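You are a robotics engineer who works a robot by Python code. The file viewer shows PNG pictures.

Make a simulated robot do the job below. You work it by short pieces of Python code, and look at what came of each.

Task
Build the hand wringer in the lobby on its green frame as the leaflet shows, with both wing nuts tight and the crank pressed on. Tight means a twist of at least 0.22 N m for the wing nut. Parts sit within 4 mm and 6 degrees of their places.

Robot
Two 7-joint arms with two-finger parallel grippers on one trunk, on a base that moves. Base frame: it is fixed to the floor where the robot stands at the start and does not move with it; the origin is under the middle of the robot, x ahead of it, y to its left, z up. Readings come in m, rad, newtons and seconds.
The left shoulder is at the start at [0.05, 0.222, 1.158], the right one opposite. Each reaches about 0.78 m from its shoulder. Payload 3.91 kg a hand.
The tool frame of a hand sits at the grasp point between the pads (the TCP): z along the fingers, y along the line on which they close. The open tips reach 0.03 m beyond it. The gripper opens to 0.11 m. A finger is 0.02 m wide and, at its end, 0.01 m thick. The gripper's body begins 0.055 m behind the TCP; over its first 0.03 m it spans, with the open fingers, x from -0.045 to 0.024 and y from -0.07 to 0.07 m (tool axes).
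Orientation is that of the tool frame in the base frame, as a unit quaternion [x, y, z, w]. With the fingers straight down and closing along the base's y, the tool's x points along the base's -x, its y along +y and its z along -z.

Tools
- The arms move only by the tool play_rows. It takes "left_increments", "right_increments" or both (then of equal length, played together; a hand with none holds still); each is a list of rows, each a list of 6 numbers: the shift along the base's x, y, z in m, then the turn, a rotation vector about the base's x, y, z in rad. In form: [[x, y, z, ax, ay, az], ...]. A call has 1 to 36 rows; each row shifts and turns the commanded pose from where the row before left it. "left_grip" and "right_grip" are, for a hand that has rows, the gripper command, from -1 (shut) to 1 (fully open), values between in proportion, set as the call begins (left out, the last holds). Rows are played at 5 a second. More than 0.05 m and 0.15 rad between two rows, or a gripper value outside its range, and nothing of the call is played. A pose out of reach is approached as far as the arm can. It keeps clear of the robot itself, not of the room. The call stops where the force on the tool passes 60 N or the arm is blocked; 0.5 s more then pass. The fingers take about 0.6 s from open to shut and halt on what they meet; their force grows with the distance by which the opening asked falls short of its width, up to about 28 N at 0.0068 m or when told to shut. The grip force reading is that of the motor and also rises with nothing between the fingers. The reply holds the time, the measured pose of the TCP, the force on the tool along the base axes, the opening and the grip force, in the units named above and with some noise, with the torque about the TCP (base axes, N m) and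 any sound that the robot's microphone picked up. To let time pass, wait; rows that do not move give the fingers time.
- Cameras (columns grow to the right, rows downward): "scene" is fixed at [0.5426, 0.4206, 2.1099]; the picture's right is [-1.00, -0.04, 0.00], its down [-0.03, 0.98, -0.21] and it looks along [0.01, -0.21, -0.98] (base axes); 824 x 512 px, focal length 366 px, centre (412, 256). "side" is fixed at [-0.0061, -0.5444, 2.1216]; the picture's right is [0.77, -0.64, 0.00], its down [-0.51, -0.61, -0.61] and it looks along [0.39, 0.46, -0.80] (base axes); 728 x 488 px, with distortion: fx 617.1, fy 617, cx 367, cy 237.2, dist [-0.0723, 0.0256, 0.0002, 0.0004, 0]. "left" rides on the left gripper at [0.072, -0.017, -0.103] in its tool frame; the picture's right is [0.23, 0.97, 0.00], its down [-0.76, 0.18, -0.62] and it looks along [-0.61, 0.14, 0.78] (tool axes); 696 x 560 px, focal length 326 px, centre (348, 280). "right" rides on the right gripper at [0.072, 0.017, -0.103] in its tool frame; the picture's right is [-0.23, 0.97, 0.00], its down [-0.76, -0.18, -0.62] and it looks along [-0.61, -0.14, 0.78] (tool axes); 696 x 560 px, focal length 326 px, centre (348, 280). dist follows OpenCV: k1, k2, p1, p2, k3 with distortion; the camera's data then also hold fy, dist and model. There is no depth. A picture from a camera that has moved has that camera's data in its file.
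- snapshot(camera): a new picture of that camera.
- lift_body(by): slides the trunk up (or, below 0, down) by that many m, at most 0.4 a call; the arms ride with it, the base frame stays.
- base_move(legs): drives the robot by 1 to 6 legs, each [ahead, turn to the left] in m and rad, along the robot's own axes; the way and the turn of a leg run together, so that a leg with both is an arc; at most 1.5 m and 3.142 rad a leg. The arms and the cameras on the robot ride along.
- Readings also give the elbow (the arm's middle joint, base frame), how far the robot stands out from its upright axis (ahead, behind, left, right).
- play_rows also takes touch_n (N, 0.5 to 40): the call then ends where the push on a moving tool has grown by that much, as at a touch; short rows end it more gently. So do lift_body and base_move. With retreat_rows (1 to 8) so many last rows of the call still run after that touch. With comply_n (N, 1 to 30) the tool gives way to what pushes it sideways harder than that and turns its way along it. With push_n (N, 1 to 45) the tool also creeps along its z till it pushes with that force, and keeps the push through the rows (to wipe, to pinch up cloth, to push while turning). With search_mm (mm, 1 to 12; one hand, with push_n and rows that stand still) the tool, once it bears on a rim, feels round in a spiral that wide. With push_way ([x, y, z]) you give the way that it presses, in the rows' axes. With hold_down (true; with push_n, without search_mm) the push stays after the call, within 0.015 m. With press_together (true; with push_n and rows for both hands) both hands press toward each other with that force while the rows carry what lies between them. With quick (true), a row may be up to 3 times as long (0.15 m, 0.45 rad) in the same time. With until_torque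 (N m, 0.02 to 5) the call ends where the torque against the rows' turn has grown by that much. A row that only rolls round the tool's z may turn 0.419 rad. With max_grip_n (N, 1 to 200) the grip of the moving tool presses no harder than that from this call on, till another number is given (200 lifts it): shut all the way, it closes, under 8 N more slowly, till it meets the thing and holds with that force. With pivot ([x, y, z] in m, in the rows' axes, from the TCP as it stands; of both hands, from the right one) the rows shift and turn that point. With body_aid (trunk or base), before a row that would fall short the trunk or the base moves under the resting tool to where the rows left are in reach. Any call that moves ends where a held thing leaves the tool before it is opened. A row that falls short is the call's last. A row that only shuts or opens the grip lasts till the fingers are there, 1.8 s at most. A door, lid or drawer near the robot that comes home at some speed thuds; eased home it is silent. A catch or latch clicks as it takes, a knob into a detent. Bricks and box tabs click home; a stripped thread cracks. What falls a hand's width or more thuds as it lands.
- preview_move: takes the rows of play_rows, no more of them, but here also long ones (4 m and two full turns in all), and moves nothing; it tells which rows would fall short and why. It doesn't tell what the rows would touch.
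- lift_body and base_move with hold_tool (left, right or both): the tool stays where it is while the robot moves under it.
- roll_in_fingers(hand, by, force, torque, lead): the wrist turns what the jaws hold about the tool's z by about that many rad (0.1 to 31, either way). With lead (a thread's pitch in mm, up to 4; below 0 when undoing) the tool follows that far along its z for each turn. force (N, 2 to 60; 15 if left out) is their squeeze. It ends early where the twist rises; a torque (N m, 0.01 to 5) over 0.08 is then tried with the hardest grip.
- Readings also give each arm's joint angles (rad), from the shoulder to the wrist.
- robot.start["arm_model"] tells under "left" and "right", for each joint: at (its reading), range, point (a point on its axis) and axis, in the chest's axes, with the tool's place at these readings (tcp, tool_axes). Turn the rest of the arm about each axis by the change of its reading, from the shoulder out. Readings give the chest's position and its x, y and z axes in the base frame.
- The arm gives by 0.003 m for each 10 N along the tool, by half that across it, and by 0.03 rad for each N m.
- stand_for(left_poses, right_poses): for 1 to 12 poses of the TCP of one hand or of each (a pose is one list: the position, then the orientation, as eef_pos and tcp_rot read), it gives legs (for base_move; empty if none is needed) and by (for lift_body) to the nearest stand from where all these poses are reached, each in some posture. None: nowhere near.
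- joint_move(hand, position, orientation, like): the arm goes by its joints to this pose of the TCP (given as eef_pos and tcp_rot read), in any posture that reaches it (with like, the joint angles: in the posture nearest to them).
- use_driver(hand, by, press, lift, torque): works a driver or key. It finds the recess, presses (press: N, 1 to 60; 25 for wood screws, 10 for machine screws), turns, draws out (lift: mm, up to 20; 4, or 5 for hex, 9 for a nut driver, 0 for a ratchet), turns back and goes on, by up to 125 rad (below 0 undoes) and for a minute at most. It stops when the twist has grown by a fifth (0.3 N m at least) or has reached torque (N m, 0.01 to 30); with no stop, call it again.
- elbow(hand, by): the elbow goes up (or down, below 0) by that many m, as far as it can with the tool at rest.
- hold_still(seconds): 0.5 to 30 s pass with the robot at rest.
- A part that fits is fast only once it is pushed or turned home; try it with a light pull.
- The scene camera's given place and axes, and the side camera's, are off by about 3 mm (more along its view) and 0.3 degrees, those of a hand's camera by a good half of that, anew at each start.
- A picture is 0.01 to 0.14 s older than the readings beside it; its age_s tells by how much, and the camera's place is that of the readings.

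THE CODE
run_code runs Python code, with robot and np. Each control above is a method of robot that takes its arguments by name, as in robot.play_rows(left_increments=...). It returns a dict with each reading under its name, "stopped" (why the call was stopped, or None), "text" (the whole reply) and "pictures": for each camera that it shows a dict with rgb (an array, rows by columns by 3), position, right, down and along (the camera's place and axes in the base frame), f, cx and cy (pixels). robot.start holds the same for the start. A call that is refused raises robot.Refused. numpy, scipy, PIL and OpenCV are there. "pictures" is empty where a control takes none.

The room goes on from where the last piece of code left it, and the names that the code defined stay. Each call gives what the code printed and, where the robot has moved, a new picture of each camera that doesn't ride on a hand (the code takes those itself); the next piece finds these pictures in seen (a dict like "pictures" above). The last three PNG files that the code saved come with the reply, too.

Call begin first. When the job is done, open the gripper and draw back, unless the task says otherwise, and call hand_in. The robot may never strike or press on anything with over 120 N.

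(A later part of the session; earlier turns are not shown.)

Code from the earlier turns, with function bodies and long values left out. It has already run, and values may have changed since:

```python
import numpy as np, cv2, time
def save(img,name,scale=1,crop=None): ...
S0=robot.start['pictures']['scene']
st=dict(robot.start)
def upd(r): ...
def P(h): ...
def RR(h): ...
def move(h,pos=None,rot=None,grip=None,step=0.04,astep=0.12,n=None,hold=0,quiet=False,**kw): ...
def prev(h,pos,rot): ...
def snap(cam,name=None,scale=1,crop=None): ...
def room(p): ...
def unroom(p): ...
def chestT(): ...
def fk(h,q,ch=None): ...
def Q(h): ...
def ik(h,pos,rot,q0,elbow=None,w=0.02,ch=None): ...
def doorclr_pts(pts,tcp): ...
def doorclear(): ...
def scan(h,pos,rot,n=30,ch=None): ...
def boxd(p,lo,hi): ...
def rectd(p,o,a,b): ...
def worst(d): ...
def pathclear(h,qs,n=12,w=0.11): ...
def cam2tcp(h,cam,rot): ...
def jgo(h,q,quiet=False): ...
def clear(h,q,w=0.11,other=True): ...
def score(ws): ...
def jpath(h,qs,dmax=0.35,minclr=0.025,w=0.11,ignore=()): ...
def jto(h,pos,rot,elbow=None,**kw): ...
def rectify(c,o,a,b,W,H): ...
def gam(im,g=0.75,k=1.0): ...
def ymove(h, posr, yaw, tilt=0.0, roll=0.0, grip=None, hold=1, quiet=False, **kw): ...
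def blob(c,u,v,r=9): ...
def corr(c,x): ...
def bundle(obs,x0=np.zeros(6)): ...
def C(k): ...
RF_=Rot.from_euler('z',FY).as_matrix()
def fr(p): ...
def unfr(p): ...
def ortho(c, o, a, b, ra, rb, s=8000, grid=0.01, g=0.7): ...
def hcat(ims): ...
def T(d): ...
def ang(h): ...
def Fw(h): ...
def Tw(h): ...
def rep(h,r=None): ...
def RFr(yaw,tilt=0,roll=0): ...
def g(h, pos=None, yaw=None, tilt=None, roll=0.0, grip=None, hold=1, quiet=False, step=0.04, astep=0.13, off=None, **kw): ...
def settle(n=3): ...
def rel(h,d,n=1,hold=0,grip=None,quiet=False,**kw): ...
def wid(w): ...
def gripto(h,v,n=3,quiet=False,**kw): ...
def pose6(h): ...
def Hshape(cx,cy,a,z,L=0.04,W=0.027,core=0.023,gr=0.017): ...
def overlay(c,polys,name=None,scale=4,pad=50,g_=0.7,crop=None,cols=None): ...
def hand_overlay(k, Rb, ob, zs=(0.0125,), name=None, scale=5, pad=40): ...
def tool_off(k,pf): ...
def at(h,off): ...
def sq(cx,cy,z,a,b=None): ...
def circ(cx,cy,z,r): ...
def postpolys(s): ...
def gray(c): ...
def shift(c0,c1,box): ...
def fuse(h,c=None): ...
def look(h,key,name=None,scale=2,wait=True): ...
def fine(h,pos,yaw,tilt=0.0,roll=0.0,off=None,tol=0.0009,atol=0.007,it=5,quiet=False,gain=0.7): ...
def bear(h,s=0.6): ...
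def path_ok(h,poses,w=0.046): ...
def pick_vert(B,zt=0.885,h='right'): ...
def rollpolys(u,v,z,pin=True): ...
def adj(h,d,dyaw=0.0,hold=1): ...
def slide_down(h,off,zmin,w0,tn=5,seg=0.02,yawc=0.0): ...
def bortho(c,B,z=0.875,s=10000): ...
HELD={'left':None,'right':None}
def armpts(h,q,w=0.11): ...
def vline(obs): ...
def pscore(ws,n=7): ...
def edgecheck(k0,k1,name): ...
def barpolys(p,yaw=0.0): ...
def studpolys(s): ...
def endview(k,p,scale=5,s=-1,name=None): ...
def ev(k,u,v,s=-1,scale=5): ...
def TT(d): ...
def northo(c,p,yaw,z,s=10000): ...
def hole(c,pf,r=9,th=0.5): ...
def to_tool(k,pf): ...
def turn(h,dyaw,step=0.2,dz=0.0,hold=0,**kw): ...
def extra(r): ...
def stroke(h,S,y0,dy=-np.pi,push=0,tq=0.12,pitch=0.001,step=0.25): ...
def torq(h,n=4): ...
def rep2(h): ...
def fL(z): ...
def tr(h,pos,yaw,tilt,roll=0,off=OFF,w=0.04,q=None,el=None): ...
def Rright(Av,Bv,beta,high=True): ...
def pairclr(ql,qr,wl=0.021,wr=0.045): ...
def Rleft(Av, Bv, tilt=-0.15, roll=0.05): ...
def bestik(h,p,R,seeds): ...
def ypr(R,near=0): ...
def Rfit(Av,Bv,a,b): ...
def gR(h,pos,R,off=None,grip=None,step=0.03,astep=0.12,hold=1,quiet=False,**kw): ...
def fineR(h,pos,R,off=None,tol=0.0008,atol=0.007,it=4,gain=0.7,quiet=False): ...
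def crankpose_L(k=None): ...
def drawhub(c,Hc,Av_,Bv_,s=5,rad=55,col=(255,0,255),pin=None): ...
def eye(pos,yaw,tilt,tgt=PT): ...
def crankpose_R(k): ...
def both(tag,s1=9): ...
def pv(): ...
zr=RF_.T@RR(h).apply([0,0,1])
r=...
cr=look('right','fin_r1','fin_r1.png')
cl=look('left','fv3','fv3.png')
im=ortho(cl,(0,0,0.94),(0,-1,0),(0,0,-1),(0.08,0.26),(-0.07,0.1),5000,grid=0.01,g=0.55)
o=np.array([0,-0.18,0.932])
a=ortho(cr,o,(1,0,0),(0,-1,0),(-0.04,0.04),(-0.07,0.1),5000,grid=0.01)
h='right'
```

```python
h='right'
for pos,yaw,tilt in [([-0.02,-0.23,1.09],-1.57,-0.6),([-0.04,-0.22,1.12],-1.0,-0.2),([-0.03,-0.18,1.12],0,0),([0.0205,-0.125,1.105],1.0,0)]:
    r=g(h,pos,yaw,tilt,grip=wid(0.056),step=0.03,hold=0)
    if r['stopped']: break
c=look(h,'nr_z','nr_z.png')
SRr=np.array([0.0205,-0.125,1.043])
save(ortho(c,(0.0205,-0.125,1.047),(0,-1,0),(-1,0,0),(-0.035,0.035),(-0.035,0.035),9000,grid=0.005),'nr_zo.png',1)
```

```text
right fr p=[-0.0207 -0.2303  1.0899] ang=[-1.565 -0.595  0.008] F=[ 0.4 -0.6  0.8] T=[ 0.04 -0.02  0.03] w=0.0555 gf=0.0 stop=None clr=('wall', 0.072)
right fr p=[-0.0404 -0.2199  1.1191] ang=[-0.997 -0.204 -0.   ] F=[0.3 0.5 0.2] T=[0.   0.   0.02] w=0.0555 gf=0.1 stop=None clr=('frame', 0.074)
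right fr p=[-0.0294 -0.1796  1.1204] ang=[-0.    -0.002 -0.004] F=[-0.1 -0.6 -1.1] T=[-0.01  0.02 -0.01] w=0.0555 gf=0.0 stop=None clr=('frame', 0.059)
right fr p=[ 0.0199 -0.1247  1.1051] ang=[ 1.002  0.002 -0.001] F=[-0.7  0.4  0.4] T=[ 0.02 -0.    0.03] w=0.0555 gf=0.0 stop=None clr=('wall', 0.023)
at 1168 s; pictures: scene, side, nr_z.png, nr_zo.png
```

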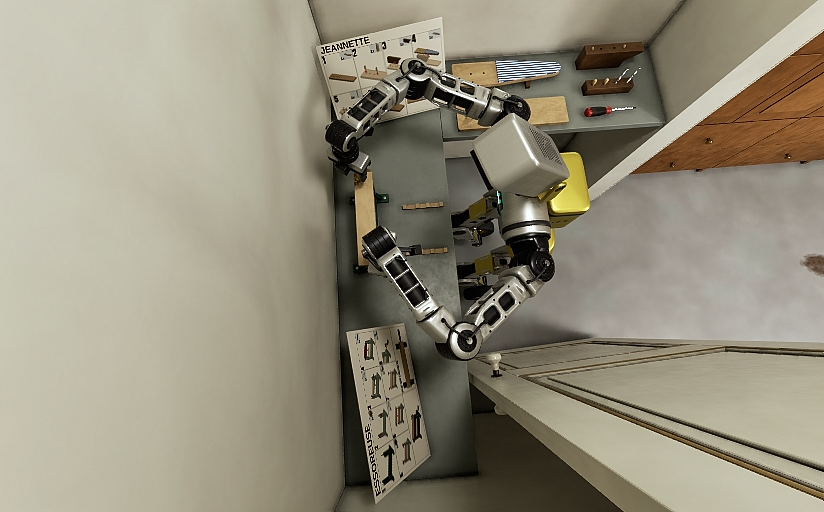

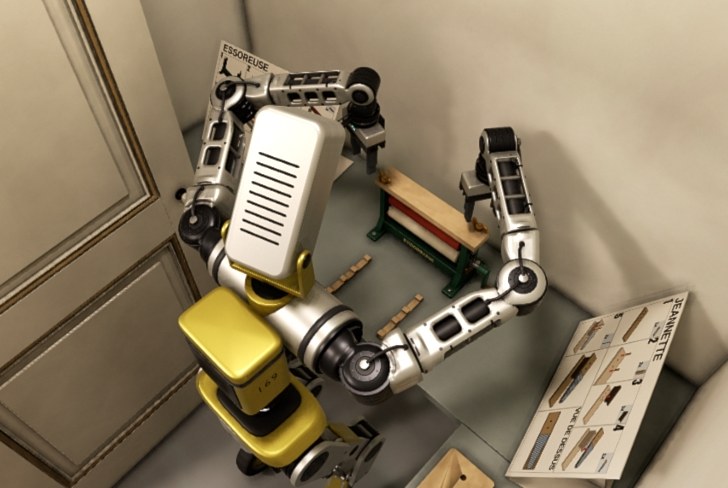

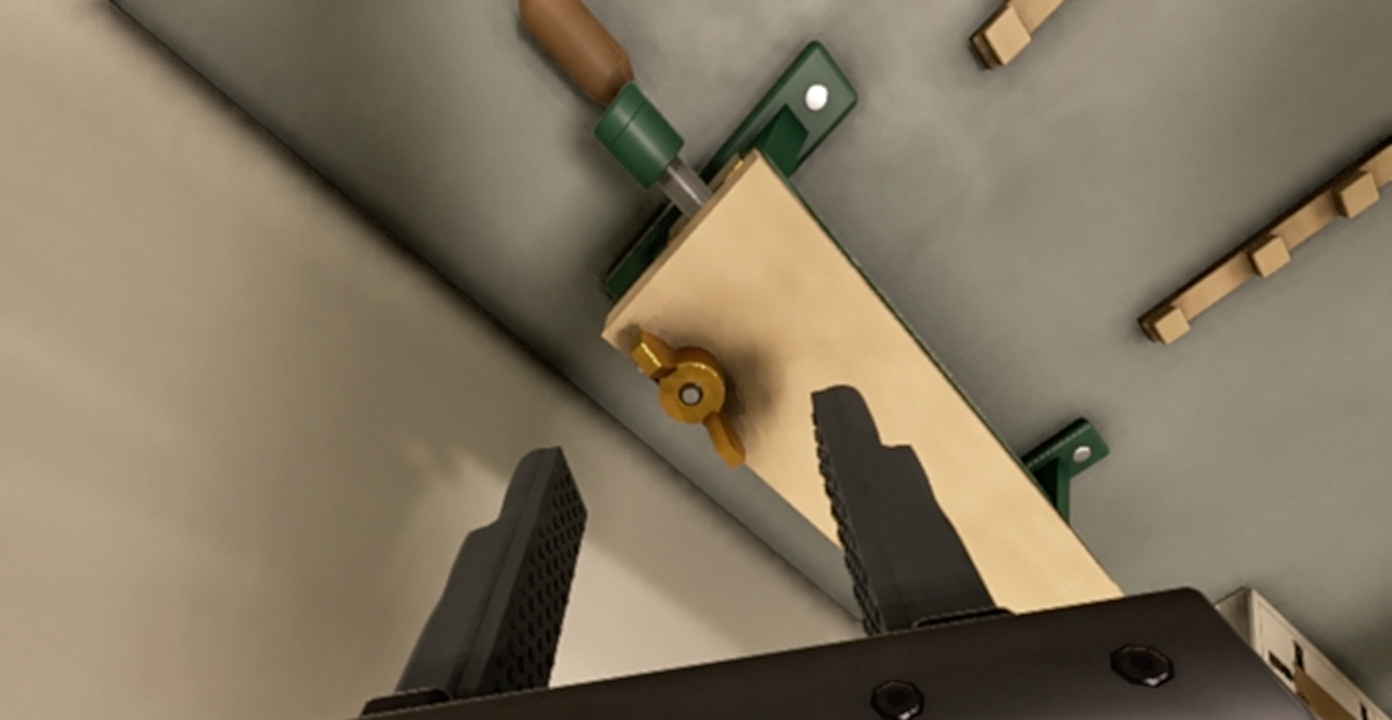

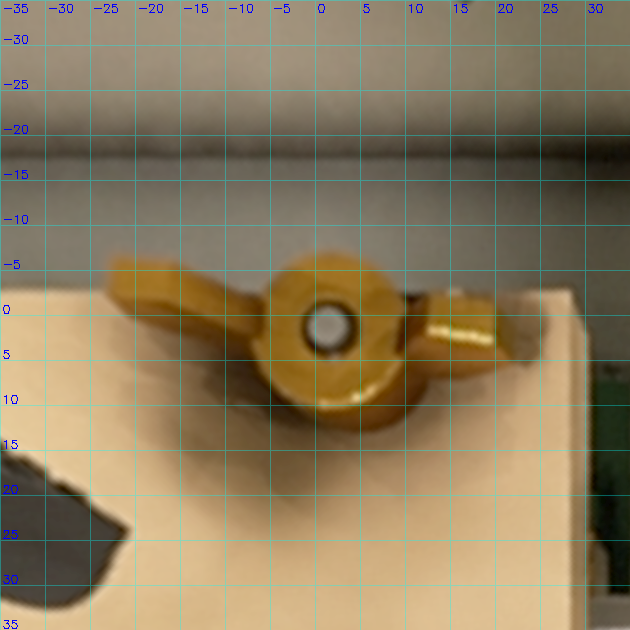

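```python
h='right'
r=g(h,[0.0205,-0.125,1.0645],1.03,0,step=0.008,touch_n=3)
fine(h,[0.0205,-0.125,1.0640],1.03,it=3,tol=0.0007,atol=0.012)
print('open',torq(h,4))
gripto(h,-1,6)
F=bear(h); print(F)
if np.abs(F[:2]).max()>2.0: adj(h,np.r_[np.clip(F[:2]*0.00015,-0.001,0.001),0],0,1)
t=torq(h,6); print('shut',t)
c0=look(h,'nr_y0',None); a0=ang(h)[0]
r=turn(h,-0.4,0.015,until_torque=float(0.27-np.clip(t[2],0,0.08)))
print(round(a0,3),'->',np.round(ang(h),3),np.round(Tw(h),2),st[h+'_gripper_width'],extra(r)[:200])
c1=look(h,'nr_y1',None)
save(hcat([ortho(c,(0.0205,-0.125,1.047),(0,-1,0),(-1,0,0),(-0.035,0.035),(-0.03,0.03),9000,grid=0.005) for c in (c0,c1)]),'nr_yo.png',1)
```

```text
right fr p=[ 0.0201 -0.1263  1.0659] ang=[ 1.025 -0.003  0.007] F=[ 0.3  0.4 -0.1] T=[-0.01  0.01 -0.01] w=0.0555 gf=0.1 stop=None clr=('frame', 0.005)
fine 2 [-0.3  -0.33  0.38] 0.0084
open [-0.0038  0.0105  0.01  ]
right fr p=[ 0.0203 -0.124   1.064 ] ang=[ 1.027 -0.003  0.007] F=[-2.1  1.7  0. ] T=[-0.01  0.01  0.01] w=0.0160 gf=28.4 stop=None clr=('frame', 0.002)
[-1.9224  1.6182  0.21  ]
shut [0.0164 0.0534 0.03  ]
1.026 -> [ 0.982 -0.002  0.008] [0.03 0.02 0.01] 0.0161 stopped in row 4 (right hand): the torque grew by the amount asked; the commanded pose is now the measured one
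at 1182 s; pictures: scene, side, nr_yo.png
```

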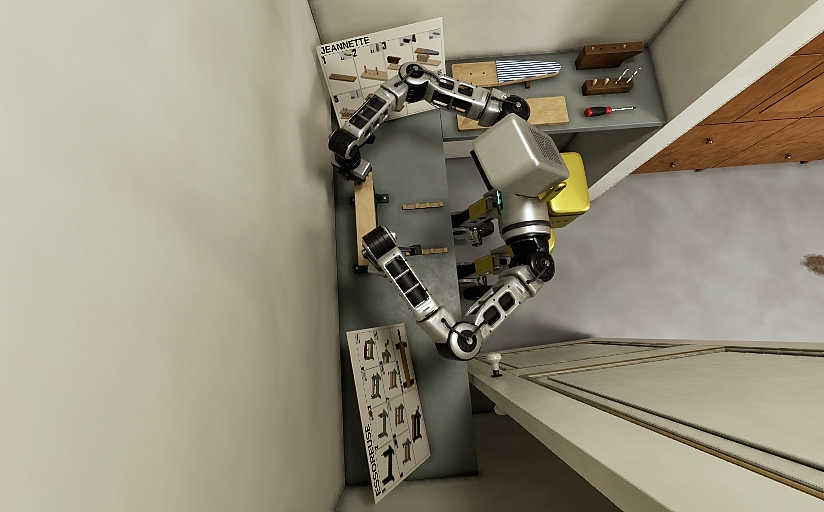

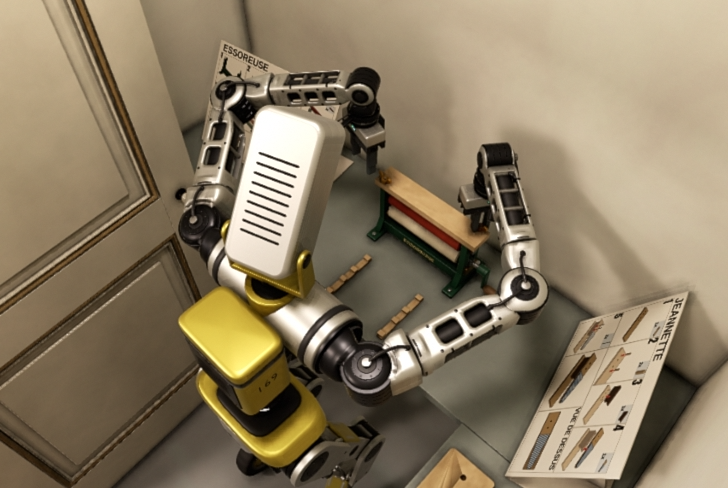

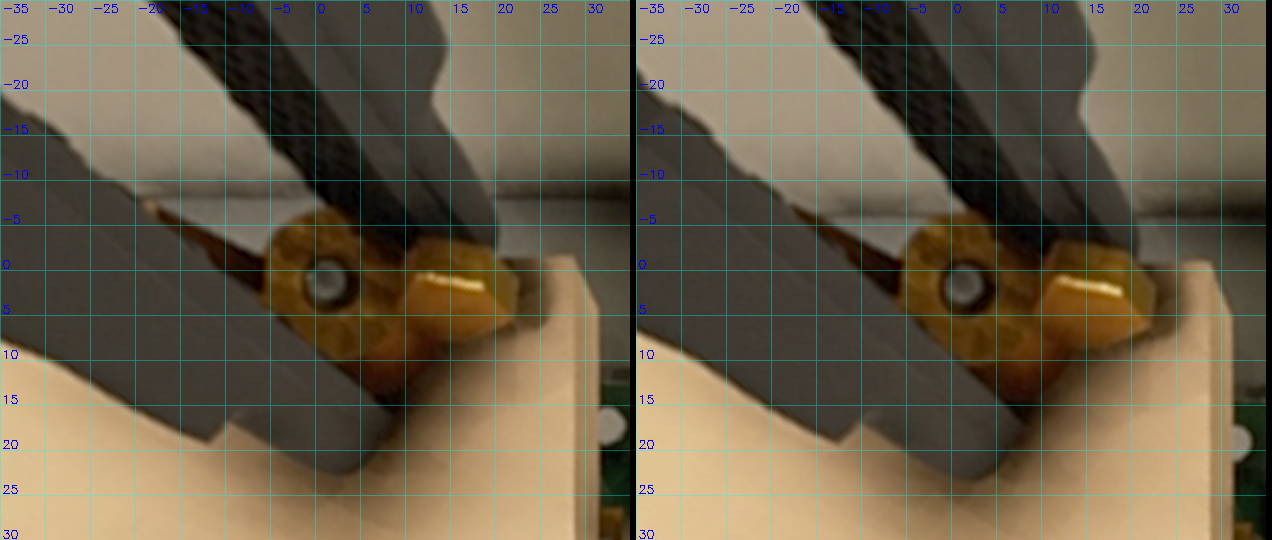

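```python
h='right'
gripto(h,wid(0.058),4)
rel(h,[0,0,0.05],n=5,touch_n=4)
g(h,[-0.10,-0.22,1.13],0.7,0.2,grip=1.0,step=0.03)
cr=look('right','end_r','end_r.png')
g('left',[-0.04,0.19,1.12],-1.2,0.15,step=0.03)
cl=look('left','end_l','end_l.png')
print(clear('left',Q('left'),0.06))
r=upd(robot.snapshot(camera='scene')); s1=r['pictures']['scene']['rgb']
s0=S0['rgb'] if isinstance(S0,dict) and 'rgb' in S0 else S0
save(hcat([cv2.resize(np.array(s0)[0:512,300:680],None,fx=1.8,fy=1.8),cv2.resize(s1[0:512,300:680],None,fx=1.8,fy=1.8)]),'cmp.png',1)
```

```text
right fr p=[ 0.0201 -0.1246  1.0642] ang=[ 0.982 -0.002  0.008] F=[ 0.7 -0.3  0.1] T=[-0.03 -0.01 -0.05] w=0.0577 gf=0.1 stop=None clr=('frame', 0.002)
right fr p=[ 0.0197 -0.1278  1.1124] ang=[ 0.982 -0.002  0.008] F=[-0.2  0.  -0.5] T=[-0.03 -0.02  0.02] w=0.0577 gf=0.1 stop=None clr=('wall', 0.023)
right fr p=[-0.0983 -0.2166  1.1307] ang=[ 0.707  0.198 -0.006] F=[ 0.1 -0.5 -0.1] T=[0.   0.02 0.02] w=0.1100 gf=0.0 stop=None clr=('leafJ', 0.116)
left fr p=[-0.0402  0.191   1.1197] ang=[-1.202  0.15   0.004] F=[ 1.2  0.3 -0.3] T=[ 0.01  0.01 -0.01] w=0.0596 gf=0.0 stop=None clr=('door', 0.029)
{'door': 0.029, 'knob': 0.154, 'wall': 0.091, 'rwall': 0.832, 'lwall': 0.295, 'table': 0.233, 'leaf': 0.12, 'leafJ': 0.635, 'frame': 0.078, 'other': 0.283, 'head': 0.243}
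at 1190 s; pictures: scene, side, end_r.png, end_l.png, cmp.png
```

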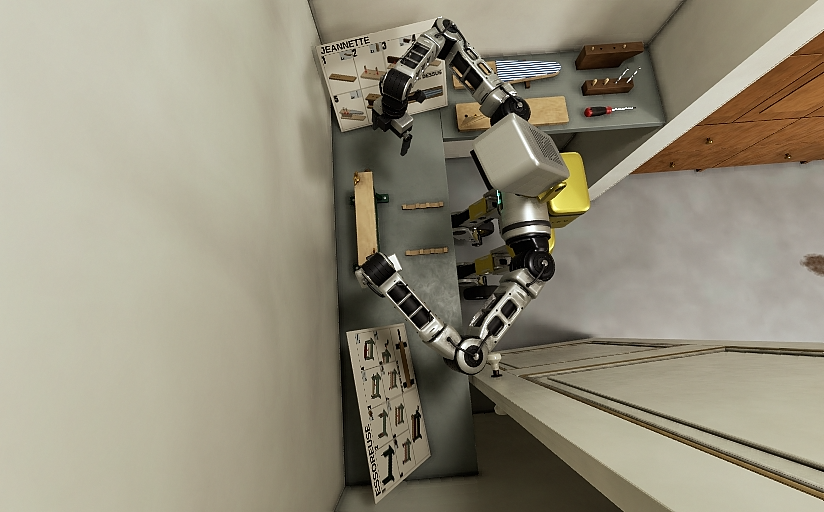

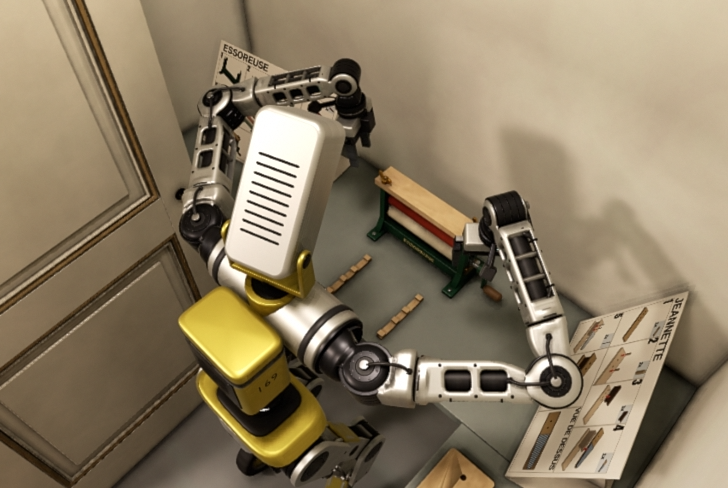

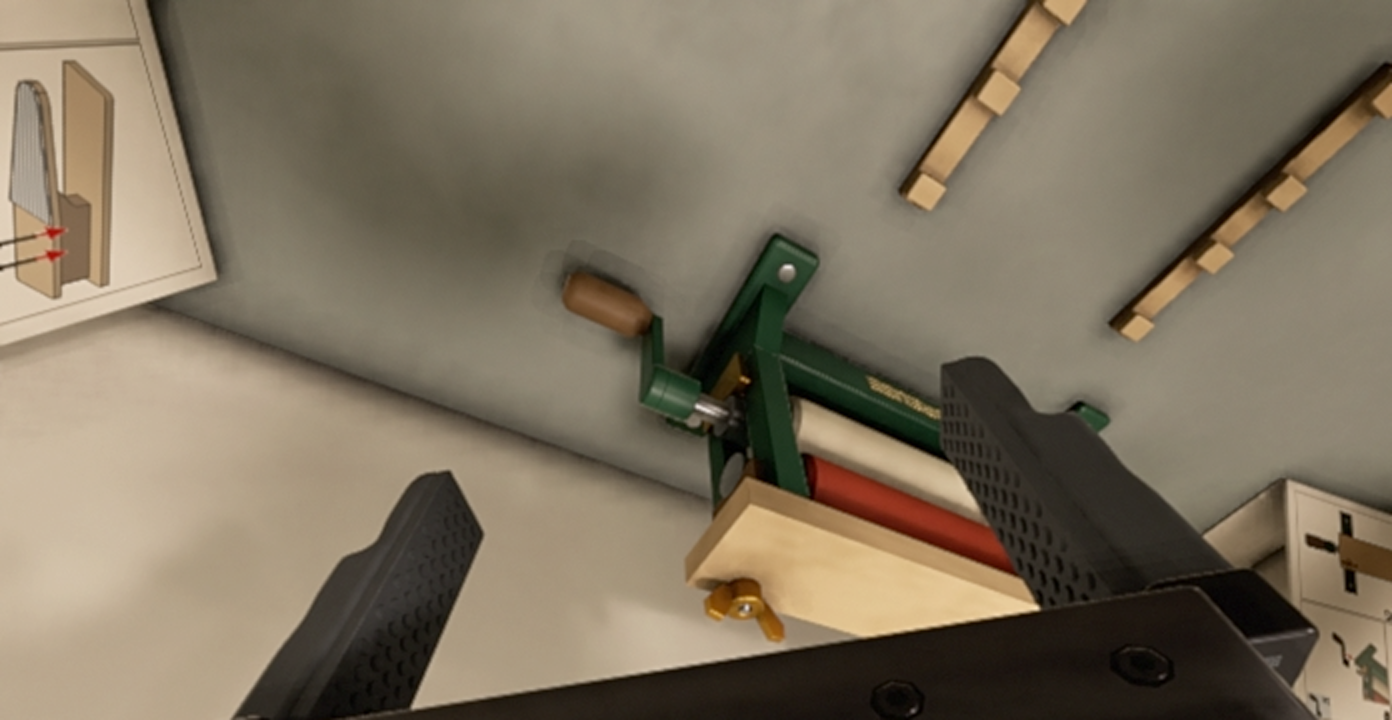

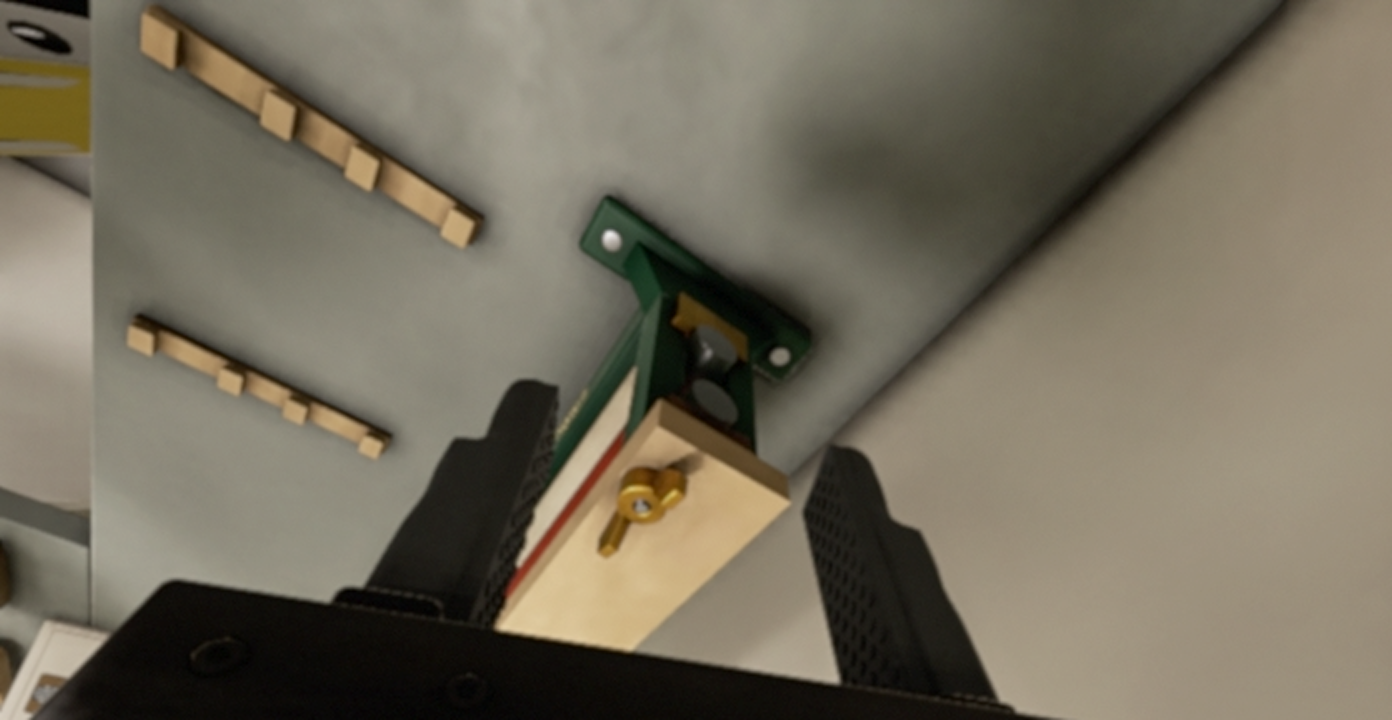

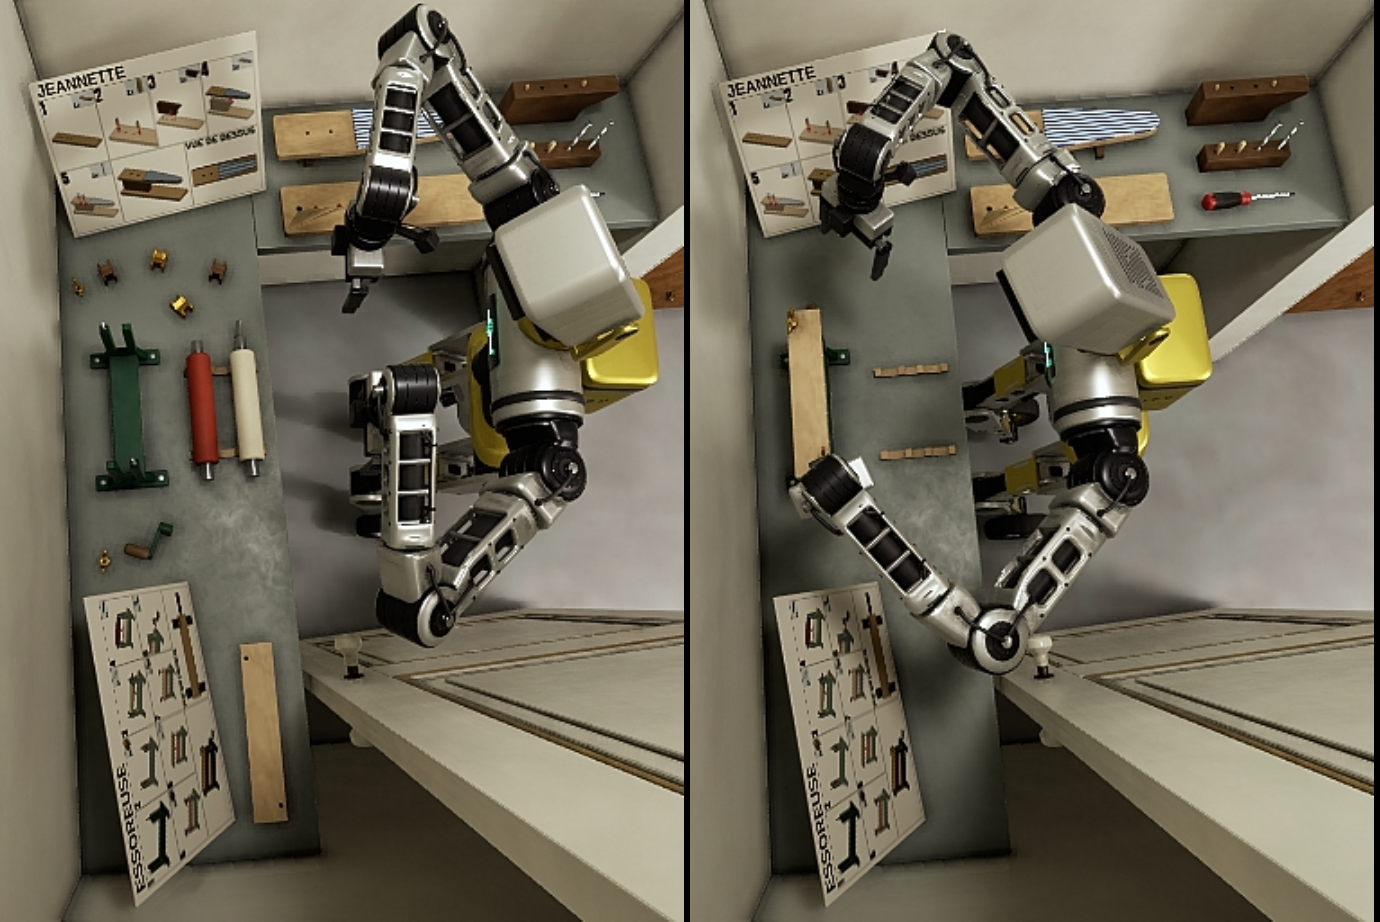

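```python
path_ok('left',[([-0.05,0.13,1.15],-0.7,0.1),([-0.13,0.07,1.18],-0.4,0.2)],0.11)
g('left',[-0.05,0.13,1.15],-0.7,0.1,step=0.03,grip=1.0)
g('left',[-0.13,0.07,1.18],-0.4,0.2,step=0.03)
g('right',[-0.13,-0.20,1.17],0.5,0.25,step=0.03)
r=upd(robot.hold_still(seconds=3)); print(extra(r))
for h in('left','right'): print(h,fr(P(h)),st[h+'_gripper_width'],worst(clear(h,Q(h),0.11)))
cr=look('right','end_r2',None); cl=look('left','end_l2',None)
save(hcat([cv2.rotate(gam(c['rgb'][:330],0.8),cv2.ROTATE_180) for c in (cl,cr)]),'end.png',1)
```

```text
(np.float64(0.0), array([ 1.96,  0.63, -1.49,  1.65,  1.88, -1.75,  0.37]), ('door', 0.078))
(np.float64(0.0), array([ 2.11,  0.57, -1.46,  1.9 ,  1.97, -1.68,  1.  ]), ('door', 0.087))
left fr p=[-0.051   0.1282  1.1491] ang=[-0.697  0.105 -0.002] F=[-0.9  0.   0.2] T=[-0.   -0.03  0.01] w=0.1100 gf=0.1 stop=None clr=('door', 0.078)
left fr p=[-0.1316  0.0719  1.1805] ang=[-0.405  0.2    0.001] F=[ 0.6  0.9 -1.3] T=[-0.   -0.01  0.03] w=0.1100 gf=0.0 stop=None clr=('door', 0.087)
right fr p=[-0.1308 -0.2012  1.1693] ang=[0.491 0.249 0.004] F=[-0.6 -0.4 -0.9] T=[ 0.04 -0.03  0.02] w=0.1100 gf=0.1 stop=None clr=('other', 0.124)

left [-0.1313  0.0718  1.1803] 0.11 ('door', 0.087)
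right [-0.1307 -0.2014  1.169 ] 0.11 ('other', 0.125)
at 1198 s; pictures: scene, side, end.png
```

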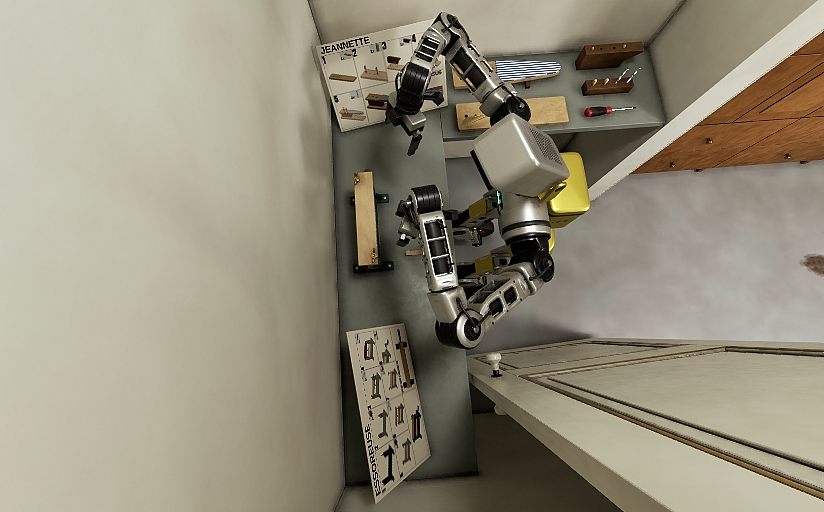

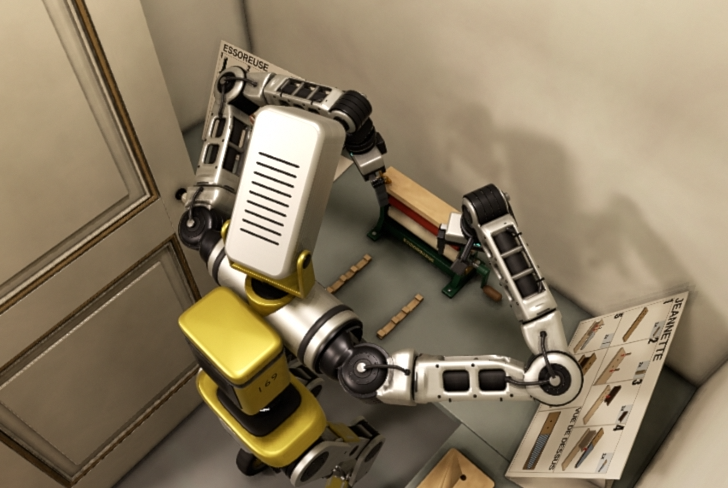

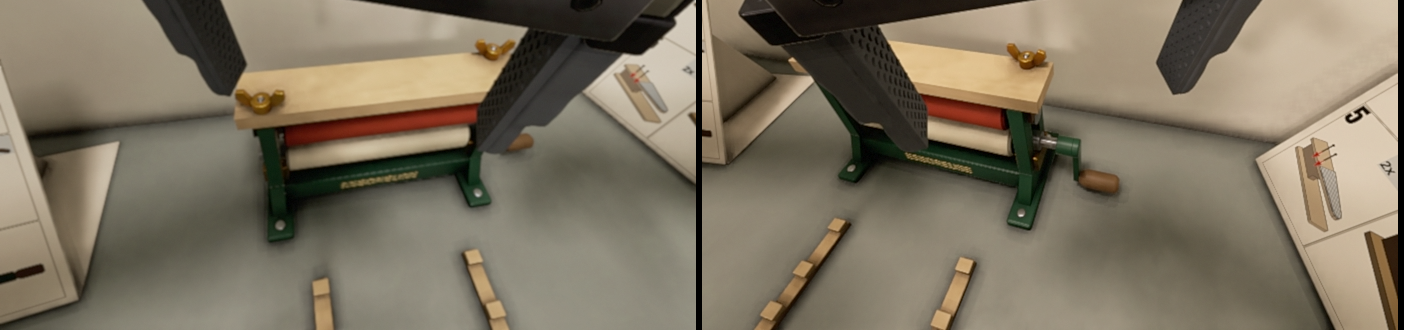

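Request:
hand_in()

```text
Handed in.
```

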